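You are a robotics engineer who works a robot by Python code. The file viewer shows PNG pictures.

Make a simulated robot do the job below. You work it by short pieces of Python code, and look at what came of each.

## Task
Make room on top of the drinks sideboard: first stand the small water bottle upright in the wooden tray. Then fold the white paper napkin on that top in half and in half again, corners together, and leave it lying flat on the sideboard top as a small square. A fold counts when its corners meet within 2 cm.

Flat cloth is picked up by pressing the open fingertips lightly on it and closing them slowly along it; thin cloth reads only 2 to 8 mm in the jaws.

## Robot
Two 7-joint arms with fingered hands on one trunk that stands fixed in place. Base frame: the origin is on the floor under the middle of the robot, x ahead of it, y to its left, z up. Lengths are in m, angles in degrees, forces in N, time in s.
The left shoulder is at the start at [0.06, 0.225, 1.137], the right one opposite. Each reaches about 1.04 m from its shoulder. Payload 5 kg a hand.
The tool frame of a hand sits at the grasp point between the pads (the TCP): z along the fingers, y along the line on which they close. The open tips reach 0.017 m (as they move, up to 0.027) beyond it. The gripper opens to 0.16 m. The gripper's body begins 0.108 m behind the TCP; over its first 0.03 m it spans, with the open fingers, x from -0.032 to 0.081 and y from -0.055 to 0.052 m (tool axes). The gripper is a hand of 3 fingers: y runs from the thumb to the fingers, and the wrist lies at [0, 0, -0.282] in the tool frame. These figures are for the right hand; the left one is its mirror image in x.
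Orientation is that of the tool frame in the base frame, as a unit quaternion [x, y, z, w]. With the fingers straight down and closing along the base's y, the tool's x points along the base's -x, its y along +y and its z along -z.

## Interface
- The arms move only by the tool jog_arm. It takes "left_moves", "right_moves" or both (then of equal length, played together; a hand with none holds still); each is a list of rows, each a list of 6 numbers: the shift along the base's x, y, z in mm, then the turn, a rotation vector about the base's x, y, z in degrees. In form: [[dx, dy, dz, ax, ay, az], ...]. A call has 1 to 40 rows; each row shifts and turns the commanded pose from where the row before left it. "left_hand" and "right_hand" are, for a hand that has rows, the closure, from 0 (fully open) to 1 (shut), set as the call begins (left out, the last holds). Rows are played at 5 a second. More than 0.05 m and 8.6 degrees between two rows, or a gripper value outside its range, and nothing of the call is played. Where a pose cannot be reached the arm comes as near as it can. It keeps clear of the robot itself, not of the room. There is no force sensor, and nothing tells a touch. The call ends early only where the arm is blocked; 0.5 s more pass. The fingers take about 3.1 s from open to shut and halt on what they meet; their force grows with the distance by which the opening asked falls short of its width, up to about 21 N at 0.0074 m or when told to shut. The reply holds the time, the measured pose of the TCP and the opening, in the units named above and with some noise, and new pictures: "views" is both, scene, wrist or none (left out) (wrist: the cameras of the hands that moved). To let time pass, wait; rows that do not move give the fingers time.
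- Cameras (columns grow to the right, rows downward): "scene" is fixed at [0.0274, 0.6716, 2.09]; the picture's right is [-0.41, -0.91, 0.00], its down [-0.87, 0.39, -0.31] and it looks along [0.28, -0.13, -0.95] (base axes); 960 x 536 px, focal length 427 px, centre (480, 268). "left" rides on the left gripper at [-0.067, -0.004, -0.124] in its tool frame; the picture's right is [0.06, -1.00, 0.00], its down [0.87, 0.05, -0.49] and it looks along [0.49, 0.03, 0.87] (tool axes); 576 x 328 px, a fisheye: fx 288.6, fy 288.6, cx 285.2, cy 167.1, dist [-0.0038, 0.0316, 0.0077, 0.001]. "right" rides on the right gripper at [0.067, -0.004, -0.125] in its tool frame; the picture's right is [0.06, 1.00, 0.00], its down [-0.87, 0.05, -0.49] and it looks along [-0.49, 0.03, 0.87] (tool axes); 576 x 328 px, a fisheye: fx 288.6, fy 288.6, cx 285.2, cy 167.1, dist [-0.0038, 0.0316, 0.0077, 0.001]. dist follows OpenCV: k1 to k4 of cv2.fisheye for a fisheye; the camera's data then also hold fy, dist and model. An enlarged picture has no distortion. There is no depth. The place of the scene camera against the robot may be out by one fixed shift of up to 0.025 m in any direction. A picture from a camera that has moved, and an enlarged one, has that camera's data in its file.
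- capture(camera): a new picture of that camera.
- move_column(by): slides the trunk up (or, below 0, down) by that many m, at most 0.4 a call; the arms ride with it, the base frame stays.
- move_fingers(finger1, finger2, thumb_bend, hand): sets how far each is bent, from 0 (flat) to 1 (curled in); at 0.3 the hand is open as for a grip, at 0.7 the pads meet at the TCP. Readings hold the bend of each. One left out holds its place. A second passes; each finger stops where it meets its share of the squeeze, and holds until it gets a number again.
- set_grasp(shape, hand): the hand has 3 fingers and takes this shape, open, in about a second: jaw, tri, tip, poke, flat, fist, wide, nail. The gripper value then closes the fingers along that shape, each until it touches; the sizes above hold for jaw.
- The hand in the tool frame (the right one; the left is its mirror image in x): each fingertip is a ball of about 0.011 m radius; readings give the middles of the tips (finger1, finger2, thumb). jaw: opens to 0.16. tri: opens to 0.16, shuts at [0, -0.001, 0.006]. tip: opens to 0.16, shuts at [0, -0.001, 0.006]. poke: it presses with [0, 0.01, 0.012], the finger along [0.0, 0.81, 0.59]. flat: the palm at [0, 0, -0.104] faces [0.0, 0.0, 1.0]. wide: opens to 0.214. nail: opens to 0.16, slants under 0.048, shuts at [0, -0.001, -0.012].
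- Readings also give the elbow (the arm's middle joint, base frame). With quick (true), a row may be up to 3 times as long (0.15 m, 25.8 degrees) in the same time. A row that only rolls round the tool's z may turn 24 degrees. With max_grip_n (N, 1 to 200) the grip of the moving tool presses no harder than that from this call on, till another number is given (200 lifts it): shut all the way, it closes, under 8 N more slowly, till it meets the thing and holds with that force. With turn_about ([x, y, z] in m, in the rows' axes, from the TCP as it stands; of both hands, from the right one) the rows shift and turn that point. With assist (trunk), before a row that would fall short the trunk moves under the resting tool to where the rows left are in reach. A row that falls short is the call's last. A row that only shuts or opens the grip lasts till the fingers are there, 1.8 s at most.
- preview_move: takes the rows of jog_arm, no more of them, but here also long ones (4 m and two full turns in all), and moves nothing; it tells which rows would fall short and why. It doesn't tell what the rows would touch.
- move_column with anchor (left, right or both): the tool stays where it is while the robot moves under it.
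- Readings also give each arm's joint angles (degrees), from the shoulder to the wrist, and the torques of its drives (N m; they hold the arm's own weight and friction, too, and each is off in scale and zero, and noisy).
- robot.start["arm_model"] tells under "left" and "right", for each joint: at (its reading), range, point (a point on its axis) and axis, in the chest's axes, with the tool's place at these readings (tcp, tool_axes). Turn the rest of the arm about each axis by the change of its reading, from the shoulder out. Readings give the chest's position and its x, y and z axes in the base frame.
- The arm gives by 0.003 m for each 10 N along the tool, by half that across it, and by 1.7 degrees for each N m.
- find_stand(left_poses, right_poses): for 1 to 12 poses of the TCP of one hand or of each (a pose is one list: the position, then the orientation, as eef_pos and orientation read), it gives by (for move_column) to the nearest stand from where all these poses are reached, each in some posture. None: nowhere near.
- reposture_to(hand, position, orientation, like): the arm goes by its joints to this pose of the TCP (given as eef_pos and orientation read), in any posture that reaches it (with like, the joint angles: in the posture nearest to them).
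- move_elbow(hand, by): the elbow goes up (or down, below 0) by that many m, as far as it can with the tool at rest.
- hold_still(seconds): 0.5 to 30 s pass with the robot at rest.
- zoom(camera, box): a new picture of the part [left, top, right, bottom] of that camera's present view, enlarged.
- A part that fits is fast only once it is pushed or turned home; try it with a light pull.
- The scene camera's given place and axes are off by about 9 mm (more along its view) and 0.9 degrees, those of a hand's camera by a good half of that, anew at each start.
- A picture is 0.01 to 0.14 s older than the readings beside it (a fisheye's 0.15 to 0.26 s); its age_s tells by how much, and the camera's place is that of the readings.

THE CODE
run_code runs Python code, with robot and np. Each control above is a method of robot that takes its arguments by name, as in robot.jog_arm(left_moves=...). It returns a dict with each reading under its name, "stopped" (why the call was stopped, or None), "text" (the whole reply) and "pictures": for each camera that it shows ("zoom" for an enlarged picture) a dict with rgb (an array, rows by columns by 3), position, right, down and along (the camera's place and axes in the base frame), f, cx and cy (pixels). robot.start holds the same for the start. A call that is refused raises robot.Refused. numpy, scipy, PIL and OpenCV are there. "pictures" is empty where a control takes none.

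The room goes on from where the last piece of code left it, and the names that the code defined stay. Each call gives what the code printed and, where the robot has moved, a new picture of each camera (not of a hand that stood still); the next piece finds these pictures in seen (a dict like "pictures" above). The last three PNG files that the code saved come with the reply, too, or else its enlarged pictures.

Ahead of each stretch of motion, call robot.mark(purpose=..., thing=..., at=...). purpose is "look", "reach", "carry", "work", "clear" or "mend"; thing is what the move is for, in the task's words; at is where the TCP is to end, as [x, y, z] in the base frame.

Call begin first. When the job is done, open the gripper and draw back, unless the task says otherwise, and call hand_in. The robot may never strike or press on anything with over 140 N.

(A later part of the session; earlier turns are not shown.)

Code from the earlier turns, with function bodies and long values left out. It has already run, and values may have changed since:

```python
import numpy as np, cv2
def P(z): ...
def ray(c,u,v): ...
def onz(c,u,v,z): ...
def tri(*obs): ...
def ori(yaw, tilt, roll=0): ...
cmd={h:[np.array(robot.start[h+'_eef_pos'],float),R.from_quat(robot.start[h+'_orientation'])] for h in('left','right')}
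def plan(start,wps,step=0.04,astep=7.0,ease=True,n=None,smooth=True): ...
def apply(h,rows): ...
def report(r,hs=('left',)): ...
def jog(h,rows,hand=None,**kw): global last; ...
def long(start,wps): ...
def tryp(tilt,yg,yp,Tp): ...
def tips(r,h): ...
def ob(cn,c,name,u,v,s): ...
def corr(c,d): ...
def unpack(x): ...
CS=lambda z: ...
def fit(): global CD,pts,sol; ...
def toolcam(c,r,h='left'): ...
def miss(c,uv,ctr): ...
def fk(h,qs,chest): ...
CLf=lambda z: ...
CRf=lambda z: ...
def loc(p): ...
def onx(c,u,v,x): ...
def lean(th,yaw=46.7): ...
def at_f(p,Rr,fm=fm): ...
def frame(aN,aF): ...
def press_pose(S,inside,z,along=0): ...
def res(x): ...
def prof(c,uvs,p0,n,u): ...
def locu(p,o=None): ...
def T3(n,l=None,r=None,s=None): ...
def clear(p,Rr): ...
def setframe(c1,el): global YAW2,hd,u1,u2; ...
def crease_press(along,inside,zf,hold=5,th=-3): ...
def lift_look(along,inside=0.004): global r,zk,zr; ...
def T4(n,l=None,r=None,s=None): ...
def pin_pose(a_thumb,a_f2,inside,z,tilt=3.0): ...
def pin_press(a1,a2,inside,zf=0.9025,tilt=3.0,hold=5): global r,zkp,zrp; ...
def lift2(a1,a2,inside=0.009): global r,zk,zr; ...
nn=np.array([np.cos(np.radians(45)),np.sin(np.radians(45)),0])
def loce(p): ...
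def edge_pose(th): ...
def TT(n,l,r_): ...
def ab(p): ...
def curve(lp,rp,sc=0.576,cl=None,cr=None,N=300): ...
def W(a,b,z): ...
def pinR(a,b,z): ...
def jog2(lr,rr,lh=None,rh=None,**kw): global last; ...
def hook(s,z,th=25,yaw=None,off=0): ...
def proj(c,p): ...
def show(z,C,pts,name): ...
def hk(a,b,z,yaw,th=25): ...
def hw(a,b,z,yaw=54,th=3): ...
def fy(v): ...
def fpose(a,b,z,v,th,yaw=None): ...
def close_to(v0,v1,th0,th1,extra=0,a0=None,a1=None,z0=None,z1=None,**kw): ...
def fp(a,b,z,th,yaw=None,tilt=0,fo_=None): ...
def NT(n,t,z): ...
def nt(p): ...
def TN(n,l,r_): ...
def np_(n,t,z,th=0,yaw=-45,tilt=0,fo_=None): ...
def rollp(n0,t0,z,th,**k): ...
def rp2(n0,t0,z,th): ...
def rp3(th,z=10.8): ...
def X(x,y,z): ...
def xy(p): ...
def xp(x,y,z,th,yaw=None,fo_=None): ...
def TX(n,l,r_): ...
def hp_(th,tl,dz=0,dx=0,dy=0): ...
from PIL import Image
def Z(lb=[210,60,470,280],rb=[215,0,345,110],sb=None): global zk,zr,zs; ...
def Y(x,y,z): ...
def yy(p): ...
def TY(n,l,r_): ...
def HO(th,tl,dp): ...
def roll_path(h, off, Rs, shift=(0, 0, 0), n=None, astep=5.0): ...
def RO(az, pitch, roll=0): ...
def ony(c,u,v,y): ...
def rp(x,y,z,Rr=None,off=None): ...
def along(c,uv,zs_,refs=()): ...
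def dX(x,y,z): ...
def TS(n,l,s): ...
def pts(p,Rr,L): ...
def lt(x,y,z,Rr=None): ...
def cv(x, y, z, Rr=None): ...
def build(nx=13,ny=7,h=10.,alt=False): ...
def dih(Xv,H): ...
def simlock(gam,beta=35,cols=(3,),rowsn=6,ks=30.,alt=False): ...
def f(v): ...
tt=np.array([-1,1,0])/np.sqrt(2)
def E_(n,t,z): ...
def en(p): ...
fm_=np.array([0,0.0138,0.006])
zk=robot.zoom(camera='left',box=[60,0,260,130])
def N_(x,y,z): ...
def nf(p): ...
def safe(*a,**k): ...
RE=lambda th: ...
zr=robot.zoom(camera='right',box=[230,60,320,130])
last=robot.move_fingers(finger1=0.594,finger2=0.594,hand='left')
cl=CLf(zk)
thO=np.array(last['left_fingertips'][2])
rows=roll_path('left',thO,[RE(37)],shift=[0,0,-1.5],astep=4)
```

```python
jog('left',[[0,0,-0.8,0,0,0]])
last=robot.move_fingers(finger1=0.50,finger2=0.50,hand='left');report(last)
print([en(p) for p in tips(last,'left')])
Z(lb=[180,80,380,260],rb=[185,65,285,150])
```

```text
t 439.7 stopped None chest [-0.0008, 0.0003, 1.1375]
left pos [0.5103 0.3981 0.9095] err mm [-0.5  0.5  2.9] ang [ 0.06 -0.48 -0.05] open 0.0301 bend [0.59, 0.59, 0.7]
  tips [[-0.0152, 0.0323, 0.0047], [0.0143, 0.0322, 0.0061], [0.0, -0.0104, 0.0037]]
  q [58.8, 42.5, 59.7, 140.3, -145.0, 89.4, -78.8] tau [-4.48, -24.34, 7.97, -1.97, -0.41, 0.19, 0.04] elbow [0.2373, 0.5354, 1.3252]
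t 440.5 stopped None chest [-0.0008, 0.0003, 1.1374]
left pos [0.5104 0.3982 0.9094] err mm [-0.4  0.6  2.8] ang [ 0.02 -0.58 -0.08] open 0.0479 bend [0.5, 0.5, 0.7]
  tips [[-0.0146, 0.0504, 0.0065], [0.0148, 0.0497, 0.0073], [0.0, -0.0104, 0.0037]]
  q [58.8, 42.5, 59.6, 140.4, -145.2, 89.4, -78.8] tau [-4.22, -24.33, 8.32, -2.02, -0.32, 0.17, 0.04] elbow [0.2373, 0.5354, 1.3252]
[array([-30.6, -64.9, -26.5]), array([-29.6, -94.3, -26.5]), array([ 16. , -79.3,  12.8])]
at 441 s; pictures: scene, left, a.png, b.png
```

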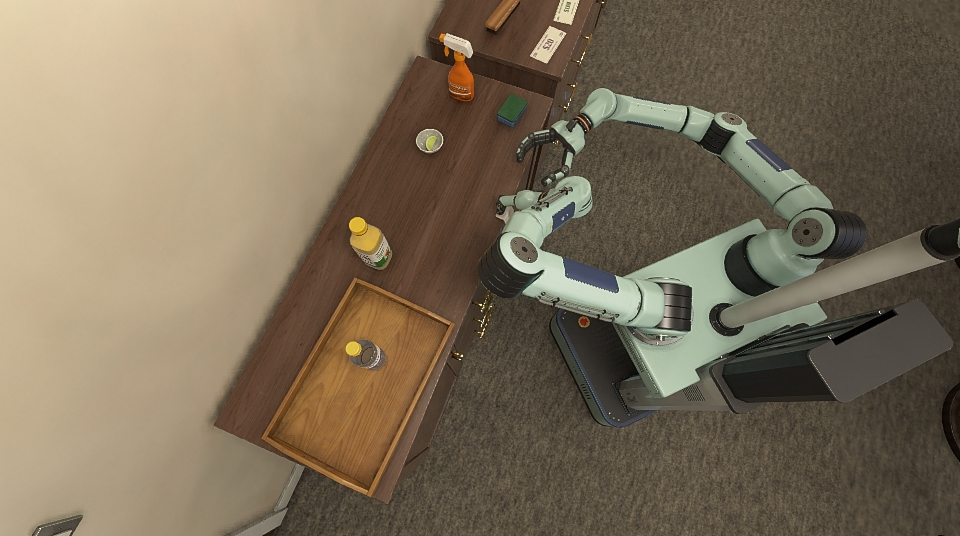

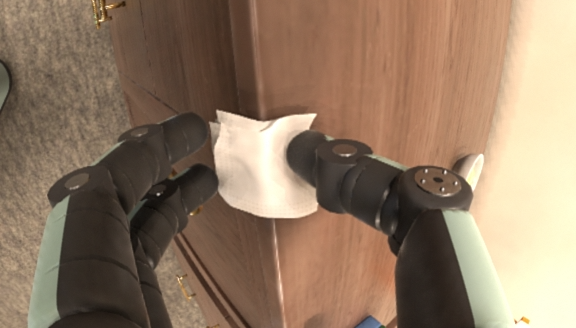

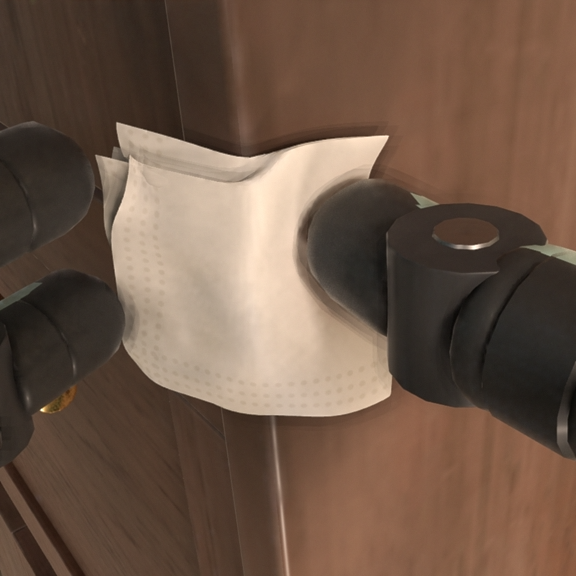

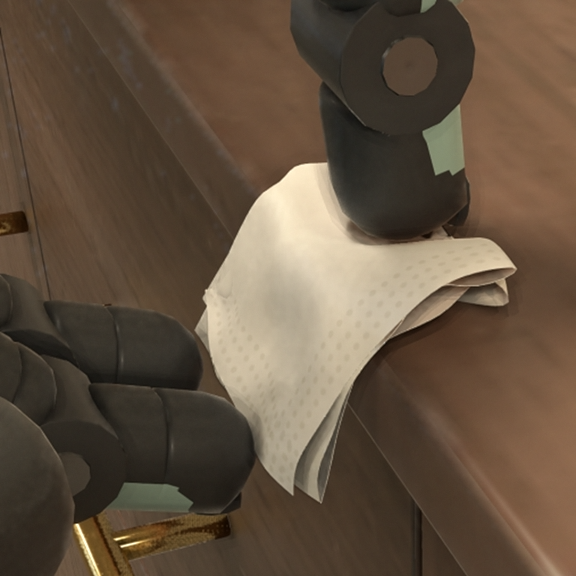

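```python
cl=CLf(zk);cr=CRf(zr)
def TE(n,l,r_):
    p,e=tri((CLf(zk),*l),(CRf(zr),*r_));print(n,en(p),e);return p
TE('NO',(160,386),(293,495));TE('NF',(391,393),(517,268));TE('inner',(96,156),(196,331));TE('l1 near',(130,156),(205,297))
print('end edge')
for o in curve([(190,396),(230,411),(270,415),(320,415),(360,408)],[(293,495),(300,455),(330,405),(365,360),(400,322),(445,285),(480,272),(517,268)],sc=1): print(round(o[0]*1000,1),en(o[1]),o[2].round())
print('open edge l1')
for o in curve([(120,200),(111,250),(115,290),(122,340),(140,370)],[(205,297),(208,340),(218,378),(240,415),(255,455),(270,475),(293,495)],sc=1): print(round(o[0]*1000,1),en(o[1]),o[2].round())
def ont(c,u,v,t):
    o,d=ray(c,u,v);return o+d*((t/1000-o@tt)/(d@tt))
print('UI',[en(ont(cr,321,503,t)) for t in (-108,-112,-116)],'UF',[en(ont(cr,507,305,t)) for t in (-116,-120)])
print('fold line');
for uv in [(116,122),(180,140),(248,157),(300,145),(345,139),(388,135)]: print([en(ont(cl,*uv,t)) for t in (-55,-59,-63)])
print([proj(cr,p).round() for p in tips(last,'left')])
```

```text
NO [ -17.6 -113.7  -22.7] [0.0013, 0.0013]
NF [  22.3 -115.4   12.6] [0.0023, 0.0023]
inner [-20.4 -59.3 -19.9] [0.0007, 0.0007]
l1 near [-17.2 -58.5 -13.2] [0.0004, 0.0004]
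end edge
0.0 [ -14.  -112.1  -12.9] [311. 437.]
0.0 [  -9.4 -113.6   -4.8] [336. 397.]
0.0 [  -3.9 -113.8    1.5] [365. 360.]
0.0 [   3.7 -113.9    8.2] [406. 317.]
0.0 [  10.9 -113.5   12.3] [444. 286.]
open edge l1
0.0 [-19.3 -67.2 -17. ] [208. 339.]
0.0 [-15.  -87.  -38.3] [272. 476.]
0.1 [-18.9 -91.7 -29.8] [257. 458.]
0.5 [-21.5 -99.9 -23.7] [257. 457.]
0.0 [ -23.  -101.8  -14.3] [243. 424.]
UI [array([ -11.9, -108. ,  -31.1]), array([ -13.1, -112. ,  -27.9]), array([ -14.4, -116. ,  -24.7])] UF [array([  21.9, -116. ,    7.7]), array([  19.9, -120. ,   10.3])]
fold line
[array([-15.2, -55. , -22.4]), array([-10.1, -59. , -34.8]), array([ -5. , -63. , -47.1])]
[array([-11.9, -55. ,  -5. ]), array([ -6.5, -59. , -15.6]), array([ -1.1, -63. , -26.3])]
[array([ -8.4, -55. ,  10.1]), array([ -2.6, -59. ,   0.9]), array([  3.1, -63. ,  -8.3])]
[array([  0.5, -55. ,  11.7]), array([  7.1, -59. ,   2.7]), array([ 13.7, -63. ,  -6.4])]
[array([  7.2, -55. ,  14.9]), array([ 14.5, -59. ,   6.1]), array([ 21.7, -63. ,  -2.7])]
[array([ 13.2, -55. ,  18.5]), array([ 21. , -59. ,  10.1]), array([ 28.8, -63. ,   1.7])]
[array([155., 386.]), array([204., 465.]), array([395., 193.])]
at 441 s; pictures: none, as the robot has not moved
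```

```python
last=robot.move_fingers(finger1=0.603,finger2=0.603,hand='left')
print([en(p) for p in tips(last,'left')],last['left_fingertips'])
last=robot.move_fingers(thumb_bend=0.765,hand='left');report(last)
print([en(p) for p in tips(last,'left')])
Z(lb=[200,80,360,240],rb=[185,65,285,150])
```

```text
[array([-16.8, -64.3, -15.8]), array([-18. , -93.2, -14.9]), array([ 16.4, -78.9,  12.8])] [[-0.0151, 0.0326, 0.0065], [0.0138, 0.033, 0.0052], [-0.0003, -0.0111, 0.004]]
t 442.3 stopped None chest [-0.0008, 0.0004, 1.1375]
left pos [0.5106 0.3977 0.9094] err mm [-0.2  0.1  2.8] ang [-0.01 -0.65 -0.22] open 0.0261 bend [0.59, 0.59, 0.72]
  tips [[-0.0151, 0.0326, 0.0065], [0.0149, 0.0329, 0.0073], [0.0003, -0.005, 0.0006]]
  q [58.8, 42.5, 59.6, 140.3, -145.2, 89.4, -78.8] tau [-4.11, -23.71, 8.11, -1.19, 0.1, 0.08, 0.02] elbow [0.2381, 0.5345, 1.3245]
[array([-16.6, -64.9, -15.7]), array([-16.5, -94.9, -16.3]), array([  9.6, -80.1,  12. ])]
at 442 s; pictures: scene, left, a.png, b.png
```

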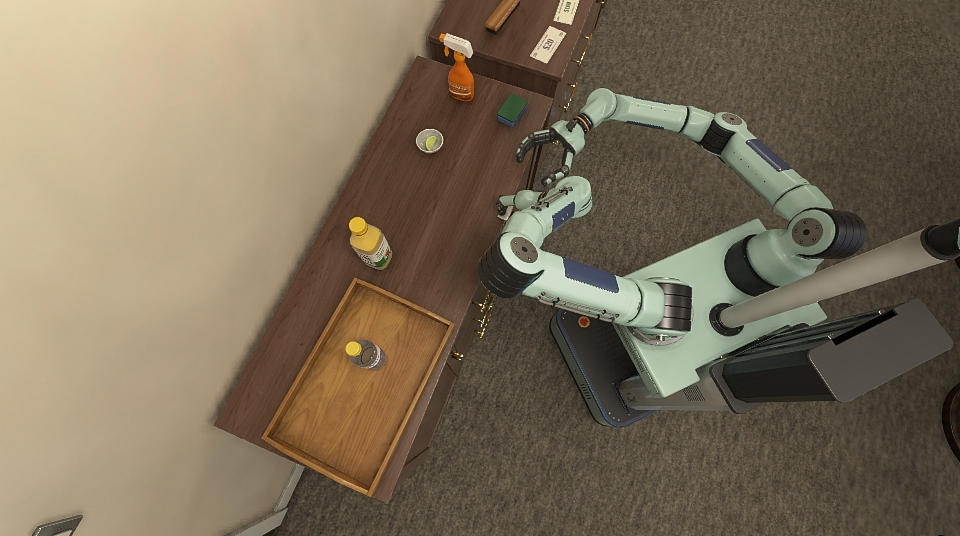

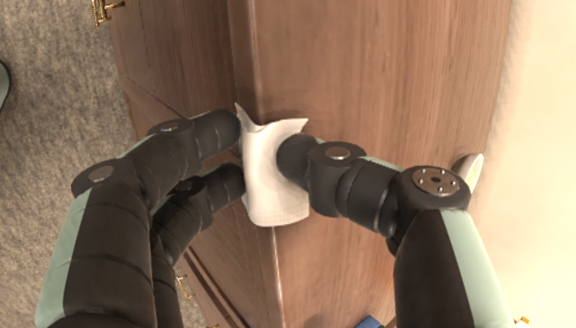

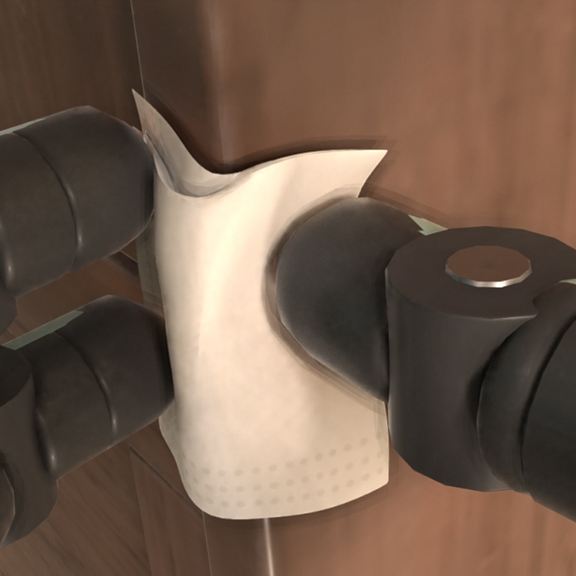

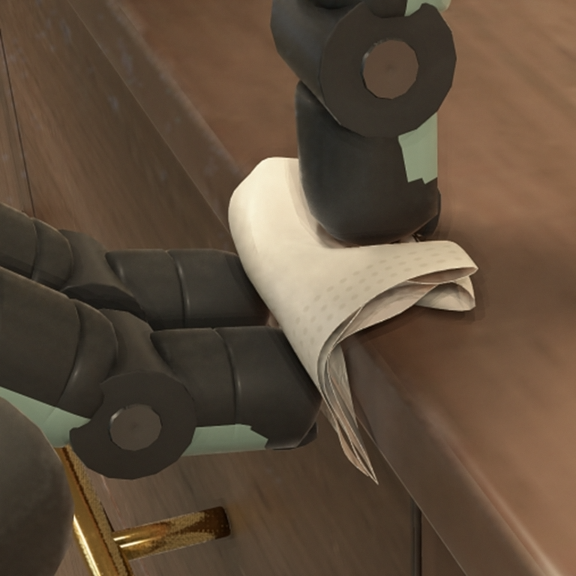

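```python
thO=np.array(last['left_fingertips'][2])
robot.mark(purpose='carry',thing='white paper napkin',at=[float(x) for x in E_(90,-70,25)])
p0,Rl=cmd['left'];c0=p0+Rl.apply(thO)
rows=plan(cmd['left'],[at_f(c0+np.array([0,0,0.0065]),RE(23),thO)],astep=3.5)
jog('left',rows)
print([en(p) for p in tips(last,'left')],last['left_fingertips'])
Z(lb=[200,80,360,240],rb=[185,60,285,145])
```

```text
t 444.7 stopped None chest [-0.0006, 0.0005, 1.1379]
left pos [0.5111 0.3974 0.9155] err mm [0.7 0.1 1.3] ang [-0.08 -0.44  0.02] open 0.0218 bend [0.59, 0.59, 0.74]
  tips [[-0.0146, 0.0311, 0.0068], [0.0147, 0.0308, 0.0075], [0.0, -0.0008, -0.0012]]
  q [66.1, 42.1, 68.9, 131.4, -121.7, 80.0, -94.6] tau [-4.42, -27.46, 11.57, -4.11, -0.43, 0.01, -0.01] elbow [0.2064, 0.5478, 1.3266]
[array([-20.5, -65.9,  -3.1]), array([-19.9, -95.2,  -3.5]), array([  5.7, -80.4,  16.9])] [[-0.0146, 0.0311, 0.0068], [0.0147, 0.0308, 0.0075], [0.0, -0.0008, -0.0012]]
at 445 s; pictures: scene, left, a.png, b.png
```

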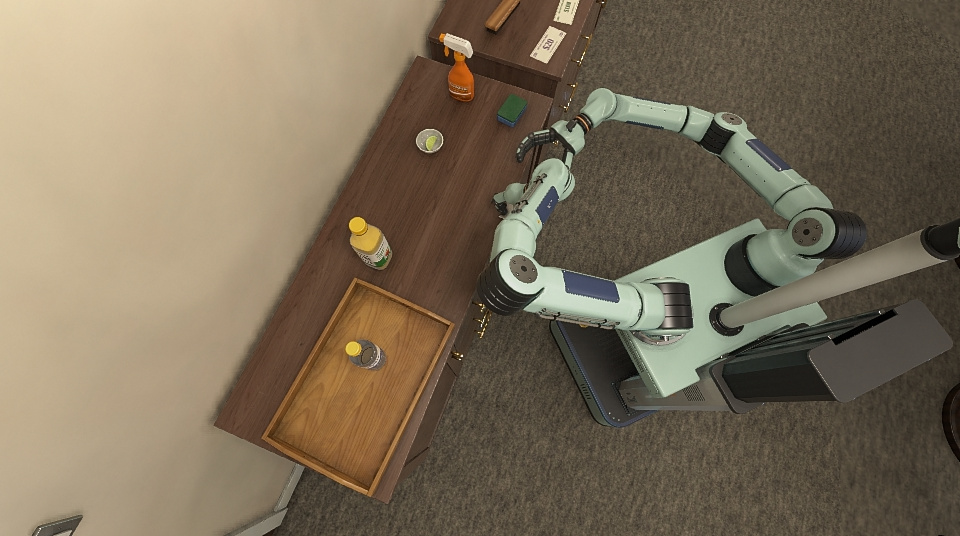

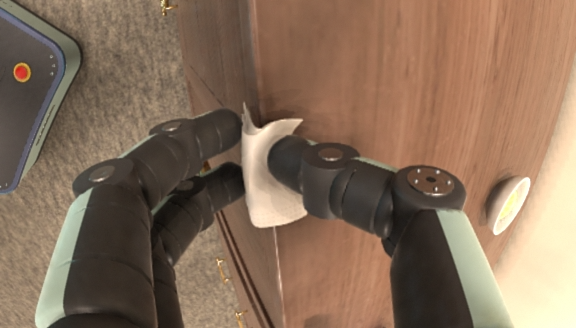

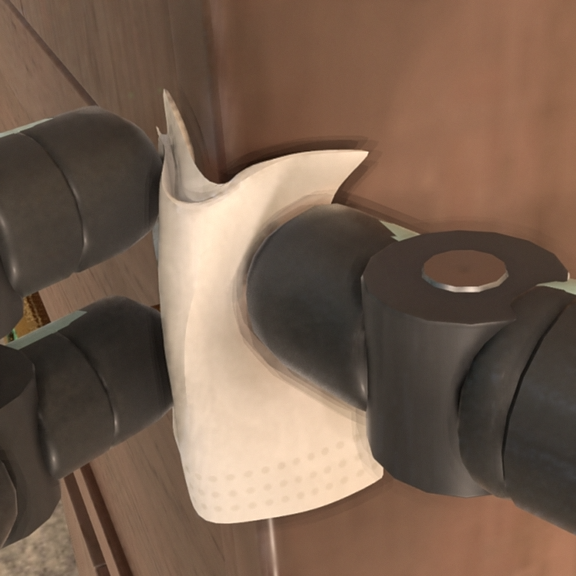

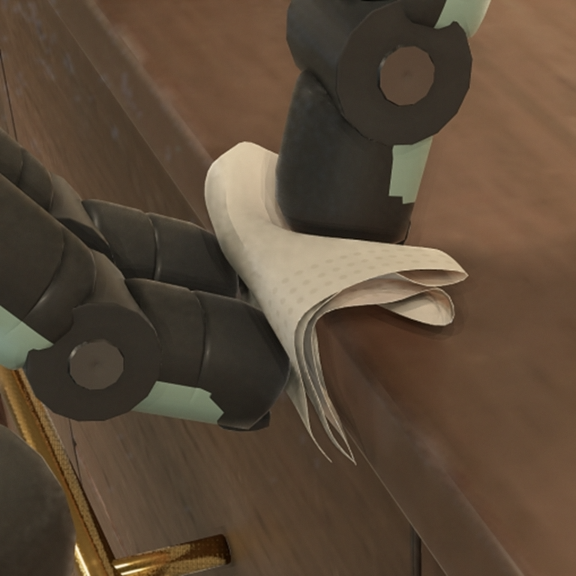

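```python
thO=np.array(last['left_fingertips'][2])
wps=[at_f(E_(4,-80,46),RE(17),thO),at_f(E_(40,-77,54),RE(6),thO),at_f(E_(105,-70,34),RE(-15),thO)]
rows=plan(cmd['left'],wps,step=0.012,astep=4)
print(len(rows),robot.preview_move(left_moves=rows)['text'])
jog('left',rows)
print([en(p) for p in tips(last,'left')],last['left_fingertips'])
Z(lb=[200,80,360,240],rb=[280,40,380,125])
```

```text
14 every row is in reach
left fingertips at the last pose, as now bent (base frame): [[0.541, 0.462, 0.936], [0.562, 0.44, 0.937], [0.575, 0.475, 0.936]]
t 448.0 stopped None chest [-0.0005, 0.0005, 1.1378]
left pos [0.5751 0.4752 0.9355] err mm [1.7 0.8 2.5] ang [0.1  0.02 0.4 ] open 0.0217 bend [0.59, 0.59, 0.75]
  tips [[-0.0146, 0.0311, 0.0068], [0.0147, 0.0308, 0.0075], [0.0, -0.0008, -0.0012]]
  q [55.7, 52.8, 59.7, 75.7, -87.1, 105.7, -161.2] tau [-6.85, -39.52, 12.48, -4.6, 0.3, 0.48, 0.07] elbow [0.2728, 0.5411, 1.2642]
[array([ 73.8, -56.3,  37. ]), array([ 74.1, -85.6,  36.2]), array([106.8, -70.6,  36.5])] [[-0.0146, 0.0311, 0.0068], [0.0147, 0.0308, 0.0075], [0.0, -0.0008, -0.0012]]
at 448 s; pictures: scene, left, a.png, b.png
```

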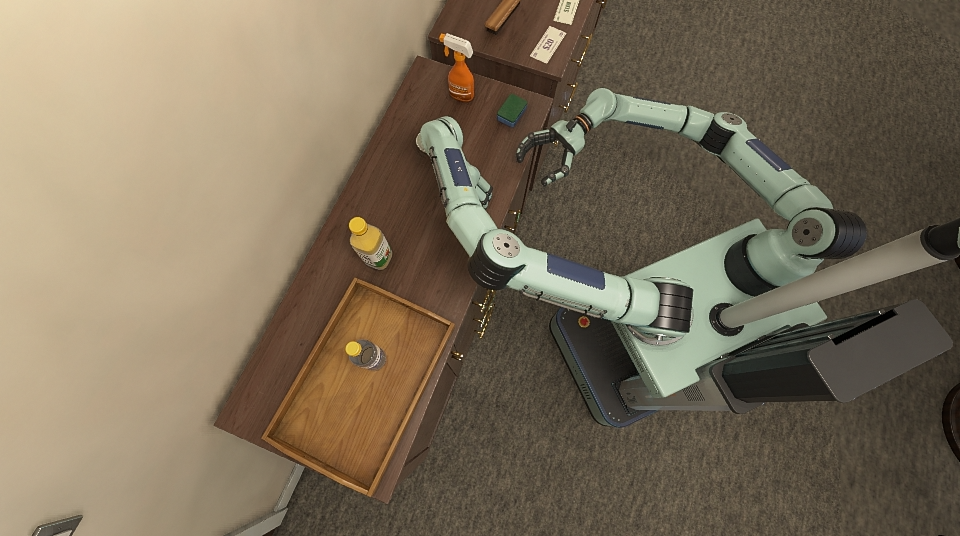

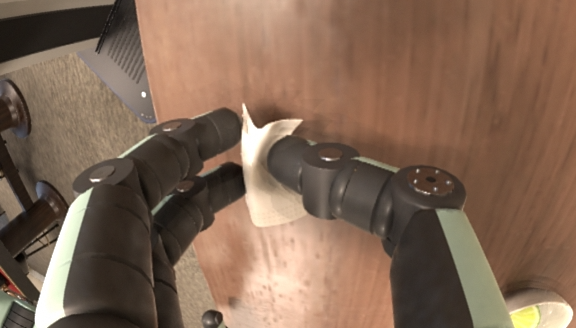

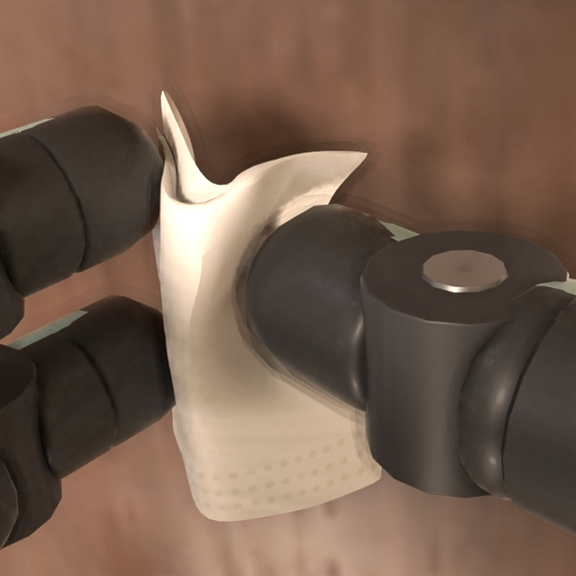

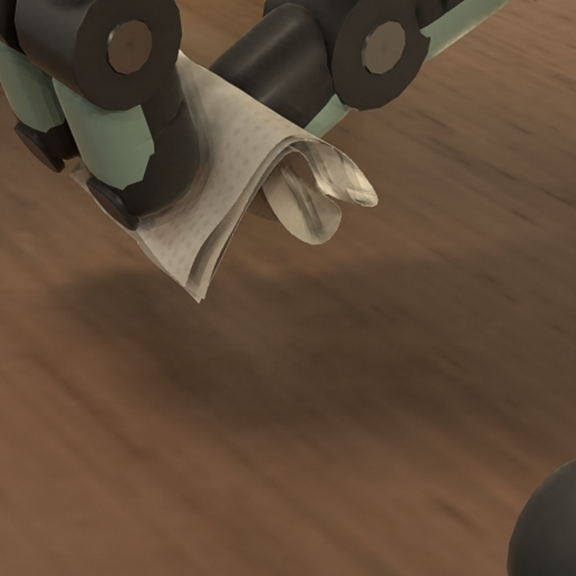

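```python
cr=CRf(zr)
print('corner',[en(ont(cr,200,301,t)) for t in (-100,-105,-110)],'UF',[en(ont(cr,320,243,t)) for t in (-105,-110)])
p0,Rl=cmd['left']
rows=plan(cmd['left'],[(p0+np.array([0,0,-0.015]),Rl)],step=0.005)
jog('left',rows)
print([en(p) for p in tips(last,'left')])
Z(lb=[200,80,360,240],rb=[280,45,380,130]);Image.fromarray(P(zr)['rgb']).save('c.png')
robot.mark(purpose='clear',thing='white paper napkin',at=[float(x) for x in p0+np.array([0,0,0.03])])
last=robot.move_fingers(finger1=0.49,finger2=0.49,thumb_bend=0.70,hand='left')
print([en(p) for p in tips(last,'left')])
Z(lb=[180,80,380,250],rb=[280,45,380,130])
```

```text
corner [array([  81.2, -100. ,   18.4]), array([  77.6, -105. ,   21.1]), array([  74.1, -110. ,   23.9])] UF [array([ 103.9, -105. ,   28.6]), array([  99.8, -110. ,   31.2])]
t 449.6 stopped None chest [-0.0005, 0.0007, 1.1377]
left pos [0.5742 0.4753 0.9198] err mm [0.8 0.9 1.8] ang [ 0.2  -0.02  0.39] open 0.0217 bend [0.59, 0.59, 0.75]
  tips [[-0.0146, 0.0311, 0.0068], [0.0147, 0.0308, 0.0075], [0.0, -0.0008, -0.0012]]
  q [55.9, 53.9, 59.2, 76.4, -87.2, 103.9, -160.0] tau [-7.3, -38.79, 12.52, -4.91, 0.39, 0.55, 0.0] elbow [0.276, 0.541, 1.2594]
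[array([ 73.2, -55.6,  21.2]), array([ 73.5, -84.9,  20.4]), array([106.2, -69.9,  20.8])]
[array([ 52.7, -56.6,  29.8]), array([ 52.9, -86.7,  28. ]), array([114.7, -70.8,  14.1])]
at 451 s; pictures: scene, left, c.png, a.png, b.png
```

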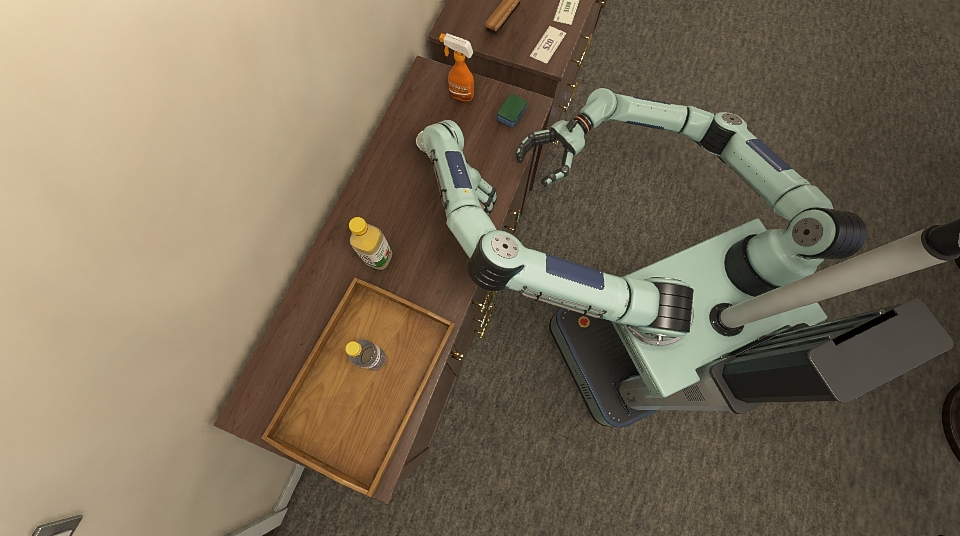

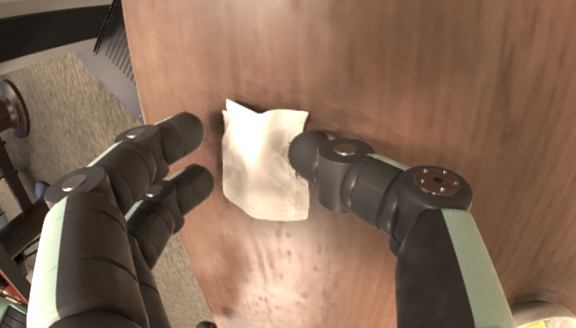

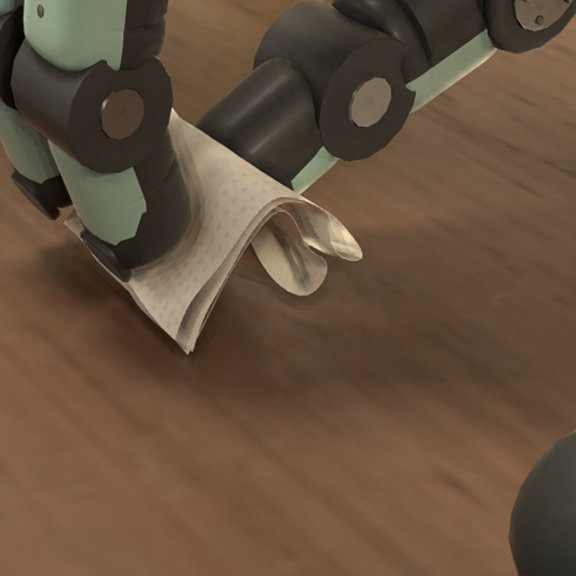

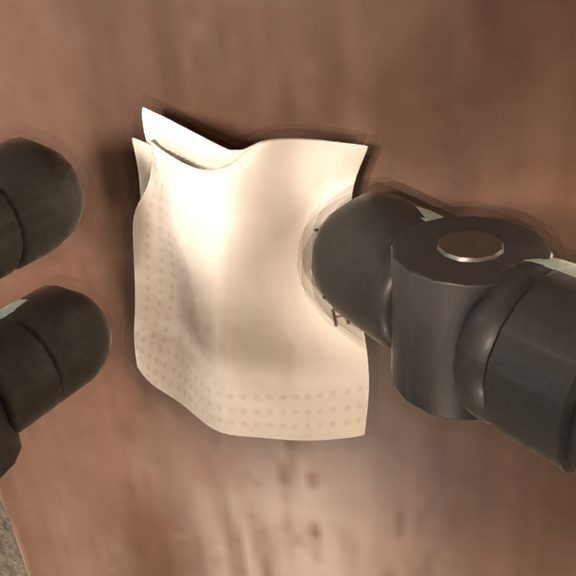

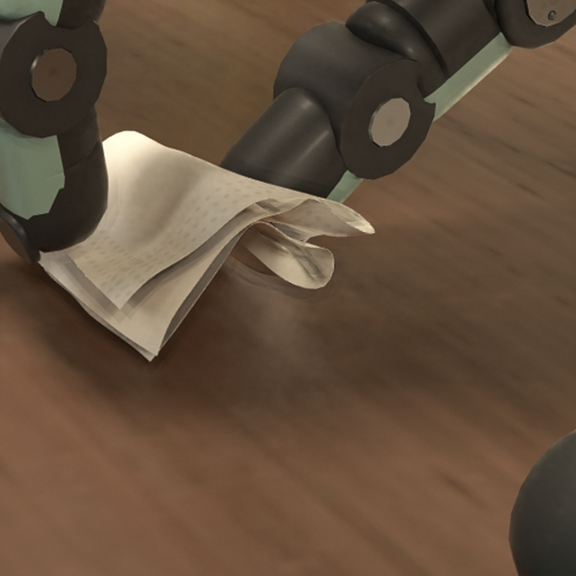

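```python
p0,Rl=cmd['left']
rows=plan(cmd['left'],[(p0+E_(2,0,12)-E_(0,0,0),RE(-13)),(p0+E_(6,6,40)-E_(0,0,0),RE(-3))],step=0.01,astep=4)
jog('left',rows)
print([en(p) for p in tips(last,'left')])
Z(lb=[200,90,340,230],rb=[280,55,360,125])
```

```text
t 452.4 stopped None chest [-0.0005, 0.0007, 1.1373]
left pos [0.5746 0.4829 0.96  ] err mm [1.2 0.  2. ] ang [ 0.19 -0.2   0.18] open 0.0509 bend [0.49, 0.49, 0.69]
  tips [[-0.015, 0.0519, 0.0054], [0.0152, 0.0514, 0.0072], [-0.0001, -0.0122, 0.0038]]
  q [61.2, 46.8, 65.2, 88.4, -90.0, 94.7, -148.6] tau [-6.46, -36.04, 12.39, -5.05, 0.06, 0.15, 0.06] elbow [0.2384, 0.5491, 1.3017]
[array([ 58.6, -50. ,  57.1]), array([ 59.1, -80.2,  55.3]), array([122.8, -64.7,  55.6])]
at 452 s; pictures: scene, left, a.png, b.png
```

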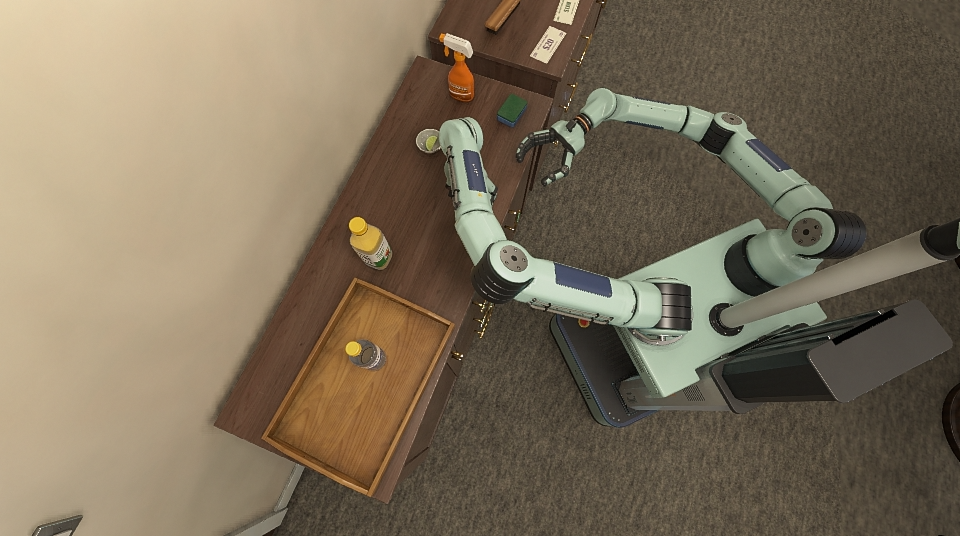

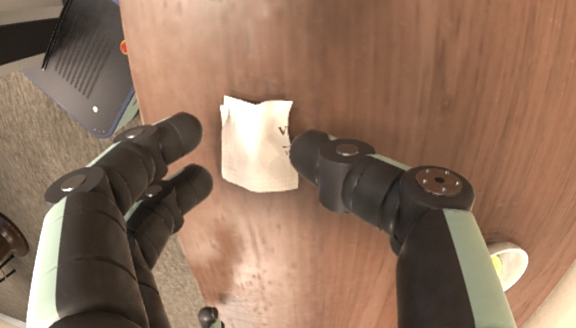

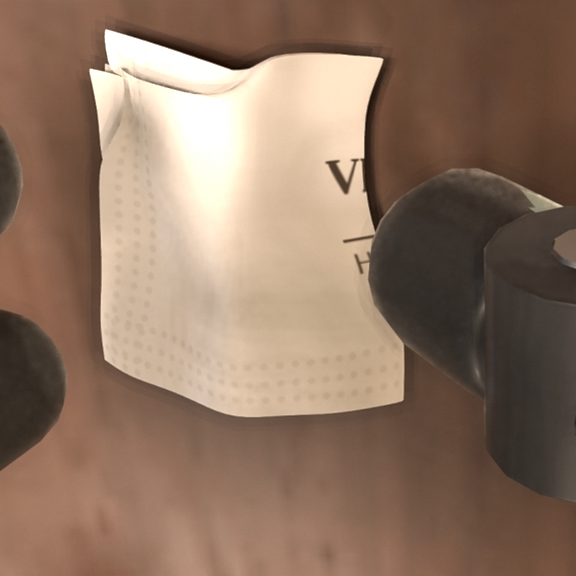

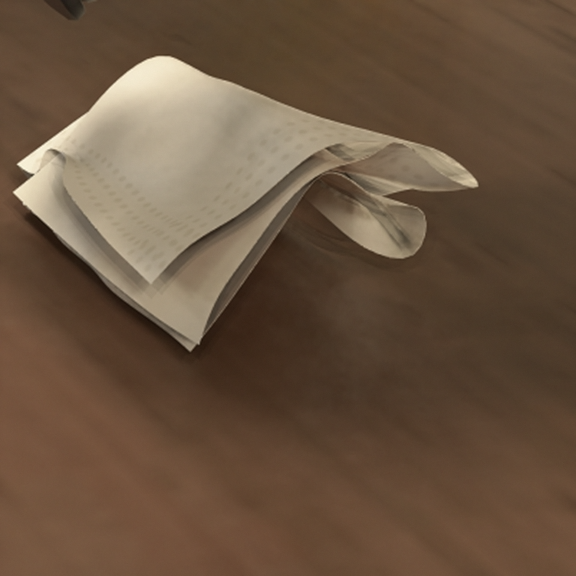

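```python
cl=CLf(zk);cr=CRf(zr)
NO=TE('NO',(104,358),(152,284));NF=TE('NF',(403,401),(479,185));TE('tab',(105,30),(16,166));TE('inner',(90,69),(13,193))
print('end edge')
for o in curve([(130,374),(170,391),(205,405),(240,416),(300,415),(350,411)],[(152,284),(190,243),(240,215),(285,180),(320,150),(350,143),(400,141),(440,152),(479,185)],sc=1): print(round(o[0]*1000,1),en(o[1]),o[2].round())
print('ridge near fold')
for o in curve([(150,85),(200,94),(230,88),(250,68)],[(60,135),(100,97),(130,70),(160,56),(190,65)],sc=1): print(round(o[0]*1000,1),en(o[1]),o[2].round())
print('UI',[en(onz(cr,192,351,z)) for z in (0.901,0.904,0.907)])
print('UF',[en(ont(cr,420,250,t)) for t in (-100,-105,-110)], [en(onz(cr,405,258,z)) for z in (0.902,0.91)])
print('MF',en(onz(cl,383,58,0.903)))
```

```text
NO [  62.2 -100.    14.2] [0.0009, 0.0009]
NF [ 115.2 -105.5   23.1] [0.0018, 0.0018]
tab [ 69.5 -43.5   8.5] [0.0002, 0.0002]
inner [ 65.7 -50.    7. ] [0.0002, 0.0002]
end edge
0.0 [  66.7 -100.7   17.9] [177. 257.]
0.0 [  74.4 -101.5   22.4] [227. 223.]
0.1 [  81.1 -101.9   26.3] [270. 192.]
0.0 [  87.4 -101.7   30. ] [308. 160.]
0.1 [  97.4 -101.1   31. ] [365. 142.]
0.0 [ 105.4 -101.3   29.9] [408. 143.]
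ridge near fold
0.0 [ 78.  -49.6  18.5] [ 81. 115.]
0.0 [ 86.5 -49.4  24.5] [128.  72.]
0.1 [ 91.2 -48.4  25.5] [151.  60.]
0.0 [ 94.1 -45.8  24.7] [157.  57.]
UI [array([ 72.1, -99.5,   1. ]), array([  68.9, -104.3,    4. ]), array([  65.7, -109.1,    7. ])]
UF [array([ 113. , -100. ,   10.9]), array([ 108.8, -105. ,   13.8]), array([ 104.5, -110. ,   16.7])] [array([121.6, -86.4,   2. ]), array([ 110.3, -100. ,   10. ])]
MF [112.4 -51.6   3. ]
at 452 s; pictures: none, as the robot has not moved
```

```python
fo2=np.array([0,0.0517,0.0063])
RF=RE(10)
robot.mark(purpose='work',thing='white paper napkin',at=[float(x) for x in at_f(E_(91,-77,17),RF,fo2)[0]])
tau0=np.array(last['left_joint torques'])
rows=plan(cmd['left'],[at_f(E_(90,-77,50),RF,fo2),at_f(E_(90,-77,38),RF,fo2),at_f(E_(90,-77,18),RF,fo2)],step=0.007,astep=4)
jog('left',rows)
print([en(p) for p in tips(last,'left')])
Z(lb=[120,80,300,250],rb=[275,55,365,130])
```

```text
t 455.2 stopped None chest [-0.0003, -0.0007, 1.1364]
left pos [0.6055 0.4949 0.936 ] err mm [1.8 0.1 2.8] ang [-0.12 -0.41  0.13] open 0.051 bend [0.49, 0.49, 0.69]
  tips [[-0.015, 0.0519, 0.0054], [0.0152, 0.0514, 0.0072], [-0.0001, -0.0122, 0.0038]]
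  q [62.1, 47.5, 65.4, 95.7, -100.2, 83.5, -134.4] tau [-6.39, -34.95, 12.91, -5.13, -0.14, 0.01, -0.01] elbow [0.2335, 0.5563, 1.2956]
[array([ 90.9, -63.4,  21.4]), array([ 91.8, -93.6,  19.9]), array([153.8, -78.1,  34.4])]
at 455 s; pictures: scene, left, a.png, b.png
```

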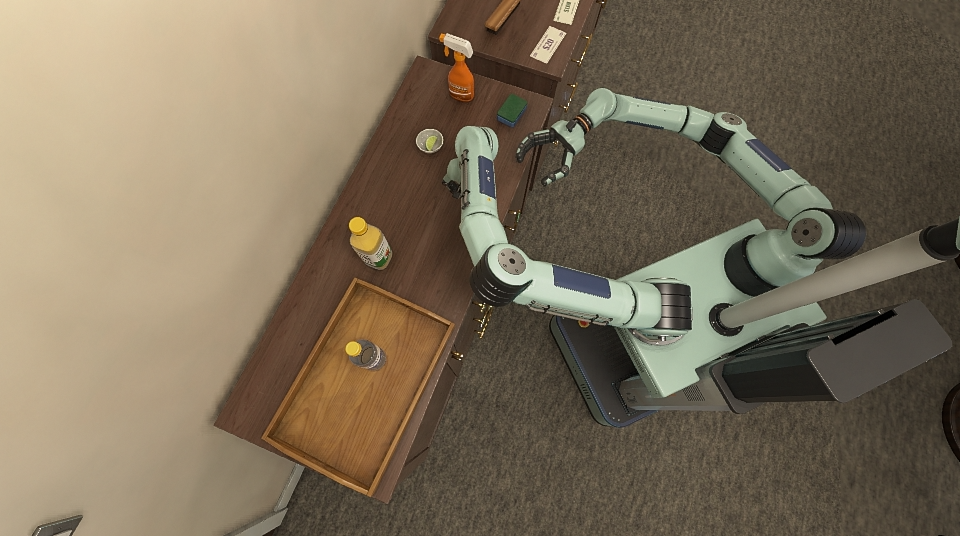

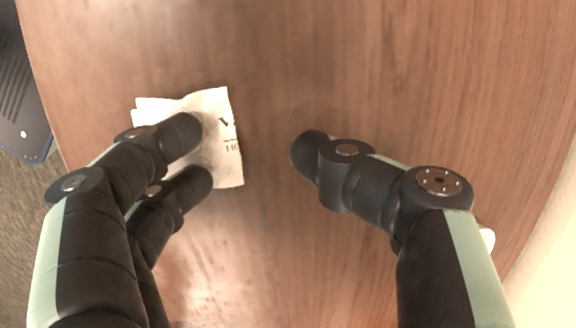

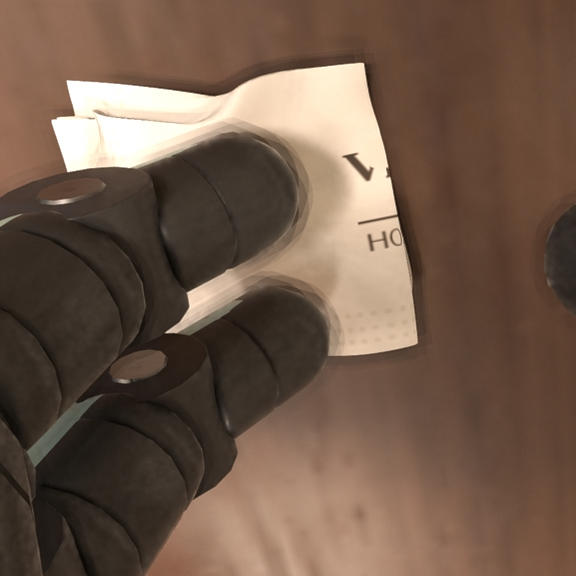

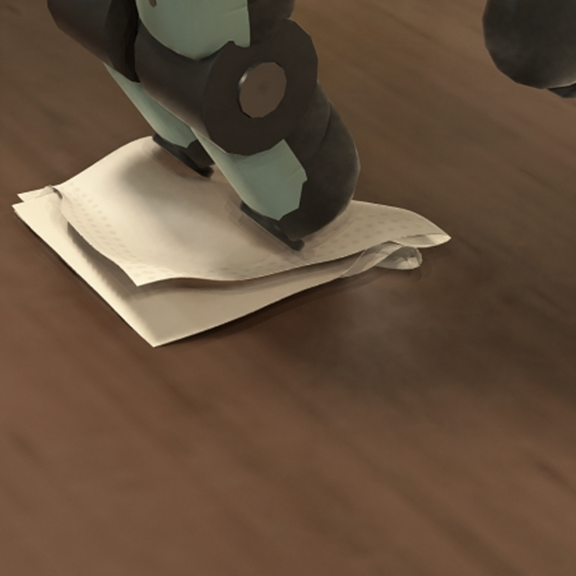

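```python
jog('left',[[0,0,-1.2,0,0,0],[0,0,-1.3,0,0,0],[0,0,0,0,0,0]])
print([en(p) for p in tips(last,'left')])
robot.mark(purpose='clear',thing='white paper napkin',at=[float(x) for x in at_f(E_(60,-70,56),RF,fo2)[0]])
rows=plan(cmd['left'],[at_f(E_(90,-77,40),RF,fo2),at_f(E_(80,-75,52),RE(7),fo2),at_f(E_(56,-70,58),RE(3),fo2)],step=0.008,astep=4)
jog('left',rows)
print([en(p) for p in tips(last,'left')])
Z(lb=[200,90,340,230],rb=[280,55,360,125])
```

```text
t 455.8 stopped None chest [-0.0003, -0.0008, 1.1364]
left pos [0.6062 0.4936 0.9323] err mm [ 2.5 -1.2  1.6] ang [-0.08 -0.31  0.13] open 0.051 bend [0.49, 0.49, 0.69]
  tips [[-0.015, 0.0519, 0.0054], [0.0152, 0.0514, 0.0072], [-0.0001, -0.0122, 0.0038]]
  q [62.1, 47.7, 65.2, 95.7, -100.3, 83.3, -134.2] tau [-6.14, -33.48, 12.29, -4.9, -0.19, -0.06, 0.04] elbow [0.2383, 0.55, 1.2903]
[array([ 90.5, -64.8,  17.8]), array([ 91.4, -95. ,  16.2]), array([153.4, -79.5,  30.7])]
t 458.3 stopped None chest [-0.0004, 0.0008, 1.1378]
left pos [0.5753 0.476  0.969 ] err mm [-0.5 -0.8  2. ] ang [-0.09 -0.46  0.07] open 0.051 bend [0.49, 0.49, 0.69]
  tips [[-0.015, 0.0519, 0.0054], [0.0152, 0.0514, 0.0072], [-0.0001, -0.0122, 0.0038]]
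  q [63.2, 44.4, 67.7, 94.8, -92.4, 89.6, -141.2] tau [-6.56, -33.31, 12.5, -5.67, 0.0, 0.13, -0.02] elbow [0.2227, 0.5491, 1.3131]
[array([ 54.9, -55.3,  60.6]), array([ 55.5, -85.5,  59. ]), array([118.8, -70.1,  65.9])]
at 458 s; pictures: scene, left, a.png, b.png
```

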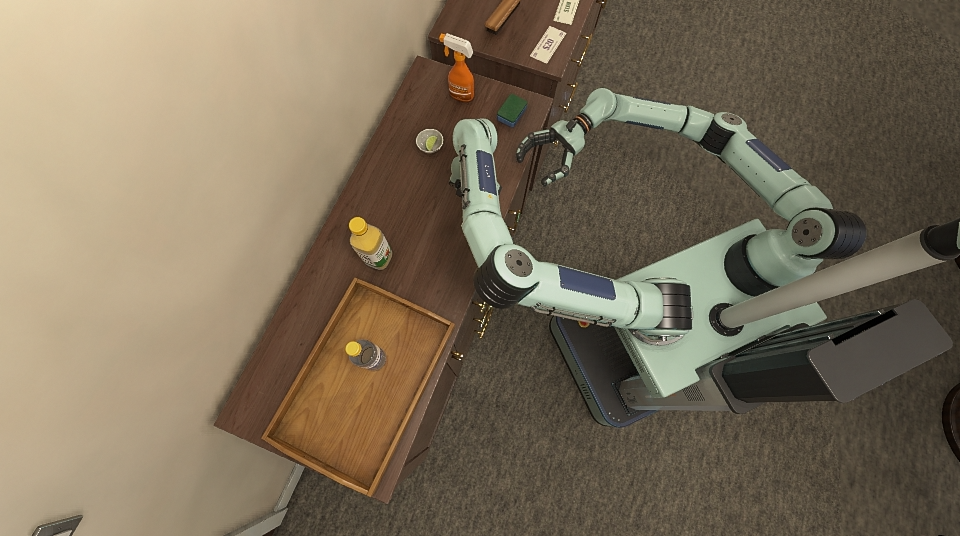

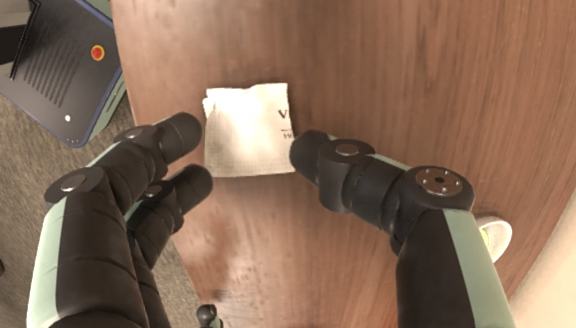

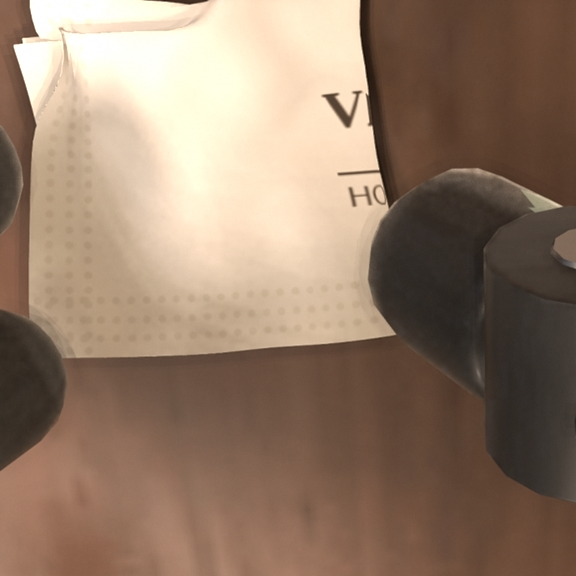

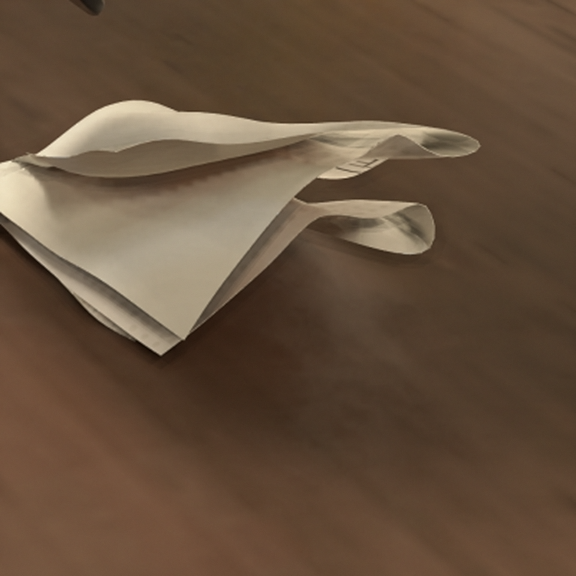

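```python
import inspect
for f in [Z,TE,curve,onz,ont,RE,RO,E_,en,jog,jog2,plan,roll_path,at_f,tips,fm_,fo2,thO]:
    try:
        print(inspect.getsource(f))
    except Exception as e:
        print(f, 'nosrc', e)
Z(lb=[190,70,340,220],rb=[275,55,365,130])
```

```text
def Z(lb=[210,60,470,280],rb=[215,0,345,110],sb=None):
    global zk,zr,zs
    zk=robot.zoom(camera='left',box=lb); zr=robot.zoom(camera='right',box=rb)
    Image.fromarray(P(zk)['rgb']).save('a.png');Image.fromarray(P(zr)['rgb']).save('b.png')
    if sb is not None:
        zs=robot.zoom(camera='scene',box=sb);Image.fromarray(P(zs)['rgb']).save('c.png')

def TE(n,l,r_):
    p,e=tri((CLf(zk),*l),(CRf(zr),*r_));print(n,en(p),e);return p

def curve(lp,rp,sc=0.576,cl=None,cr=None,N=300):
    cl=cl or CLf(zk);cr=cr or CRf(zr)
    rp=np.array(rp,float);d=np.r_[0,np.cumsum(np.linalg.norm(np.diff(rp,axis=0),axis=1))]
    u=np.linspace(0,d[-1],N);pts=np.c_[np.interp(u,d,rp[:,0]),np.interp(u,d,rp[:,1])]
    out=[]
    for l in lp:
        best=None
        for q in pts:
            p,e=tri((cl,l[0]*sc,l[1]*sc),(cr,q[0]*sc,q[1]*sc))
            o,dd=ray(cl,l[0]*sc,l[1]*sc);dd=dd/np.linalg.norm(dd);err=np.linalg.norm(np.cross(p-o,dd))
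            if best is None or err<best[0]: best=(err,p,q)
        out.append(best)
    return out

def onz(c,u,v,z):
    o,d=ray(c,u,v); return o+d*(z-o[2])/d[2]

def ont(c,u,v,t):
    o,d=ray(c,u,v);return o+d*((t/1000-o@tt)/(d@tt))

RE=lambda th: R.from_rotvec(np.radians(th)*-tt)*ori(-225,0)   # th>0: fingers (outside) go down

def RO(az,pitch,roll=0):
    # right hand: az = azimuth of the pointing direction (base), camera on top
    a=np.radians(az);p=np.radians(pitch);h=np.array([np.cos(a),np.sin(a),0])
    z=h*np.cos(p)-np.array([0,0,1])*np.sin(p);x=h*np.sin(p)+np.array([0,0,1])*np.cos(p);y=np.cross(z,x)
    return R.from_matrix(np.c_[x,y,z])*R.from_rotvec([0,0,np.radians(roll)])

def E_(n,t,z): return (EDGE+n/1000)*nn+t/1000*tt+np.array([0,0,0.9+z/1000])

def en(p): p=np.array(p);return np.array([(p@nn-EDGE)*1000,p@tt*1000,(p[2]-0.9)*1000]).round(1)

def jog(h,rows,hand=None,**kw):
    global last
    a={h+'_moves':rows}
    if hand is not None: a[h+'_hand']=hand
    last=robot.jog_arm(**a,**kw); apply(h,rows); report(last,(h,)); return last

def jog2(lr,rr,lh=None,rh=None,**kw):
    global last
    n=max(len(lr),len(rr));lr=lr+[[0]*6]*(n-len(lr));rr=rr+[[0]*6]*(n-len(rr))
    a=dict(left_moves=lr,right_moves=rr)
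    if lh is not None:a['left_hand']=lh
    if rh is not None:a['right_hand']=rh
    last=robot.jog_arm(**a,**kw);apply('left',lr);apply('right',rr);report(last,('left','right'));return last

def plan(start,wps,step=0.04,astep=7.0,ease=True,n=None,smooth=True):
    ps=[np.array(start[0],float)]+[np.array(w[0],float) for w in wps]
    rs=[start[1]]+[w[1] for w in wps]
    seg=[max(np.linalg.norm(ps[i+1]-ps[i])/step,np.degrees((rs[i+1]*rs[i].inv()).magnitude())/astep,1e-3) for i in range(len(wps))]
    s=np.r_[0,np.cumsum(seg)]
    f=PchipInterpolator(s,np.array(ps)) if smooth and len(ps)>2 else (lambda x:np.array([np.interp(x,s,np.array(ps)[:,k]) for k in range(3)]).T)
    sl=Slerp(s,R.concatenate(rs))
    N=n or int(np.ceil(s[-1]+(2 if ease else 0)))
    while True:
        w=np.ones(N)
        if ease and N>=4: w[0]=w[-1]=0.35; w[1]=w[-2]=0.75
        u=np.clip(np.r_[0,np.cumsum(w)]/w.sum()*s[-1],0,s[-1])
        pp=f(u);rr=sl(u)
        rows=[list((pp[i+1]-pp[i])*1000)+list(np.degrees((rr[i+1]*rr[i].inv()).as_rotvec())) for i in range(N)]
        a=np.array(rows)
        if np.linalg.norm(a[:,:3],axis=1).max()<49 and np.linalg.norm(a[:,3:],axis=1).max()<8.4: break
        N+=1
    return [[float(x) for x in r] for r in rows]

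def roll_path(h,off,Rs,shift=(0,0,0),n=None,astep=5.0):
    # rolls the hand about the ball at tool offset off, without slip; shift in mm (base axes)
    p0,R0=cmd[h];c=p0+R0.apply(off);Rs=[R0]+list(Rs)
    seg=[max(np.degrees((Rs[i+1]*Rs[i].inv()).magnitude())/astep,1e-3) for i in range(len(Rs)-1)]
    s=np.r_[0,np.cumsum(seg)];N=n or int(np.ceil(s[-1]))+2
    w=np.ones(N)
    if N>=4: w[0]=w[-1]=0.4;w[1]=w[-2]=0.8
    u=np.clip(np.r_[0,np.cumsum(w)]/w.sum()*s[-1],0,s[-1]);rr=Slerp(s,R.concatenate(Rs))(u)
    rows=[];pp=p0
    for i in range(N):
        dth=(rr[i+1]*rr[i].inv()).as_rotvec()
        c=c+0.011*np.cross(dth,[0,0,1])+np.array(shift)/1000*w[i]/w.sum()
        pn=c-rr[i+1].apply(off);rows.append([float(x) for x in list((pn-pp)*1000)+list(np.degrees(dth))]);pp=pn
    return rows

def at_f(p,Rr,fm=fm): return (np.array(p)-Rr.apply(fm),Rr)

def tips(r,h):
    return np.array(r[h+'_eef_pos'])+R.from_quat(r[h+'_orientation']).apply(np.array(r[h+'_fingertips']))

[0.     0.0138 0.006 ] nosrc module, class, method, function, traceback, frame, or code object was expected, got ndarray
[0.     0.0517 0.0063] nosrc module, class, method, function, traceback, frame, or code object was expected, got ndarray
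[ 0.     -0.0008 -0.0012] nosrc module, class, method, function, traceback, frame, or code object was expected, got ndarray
at 458 s; pictures: a.png, b.png
```

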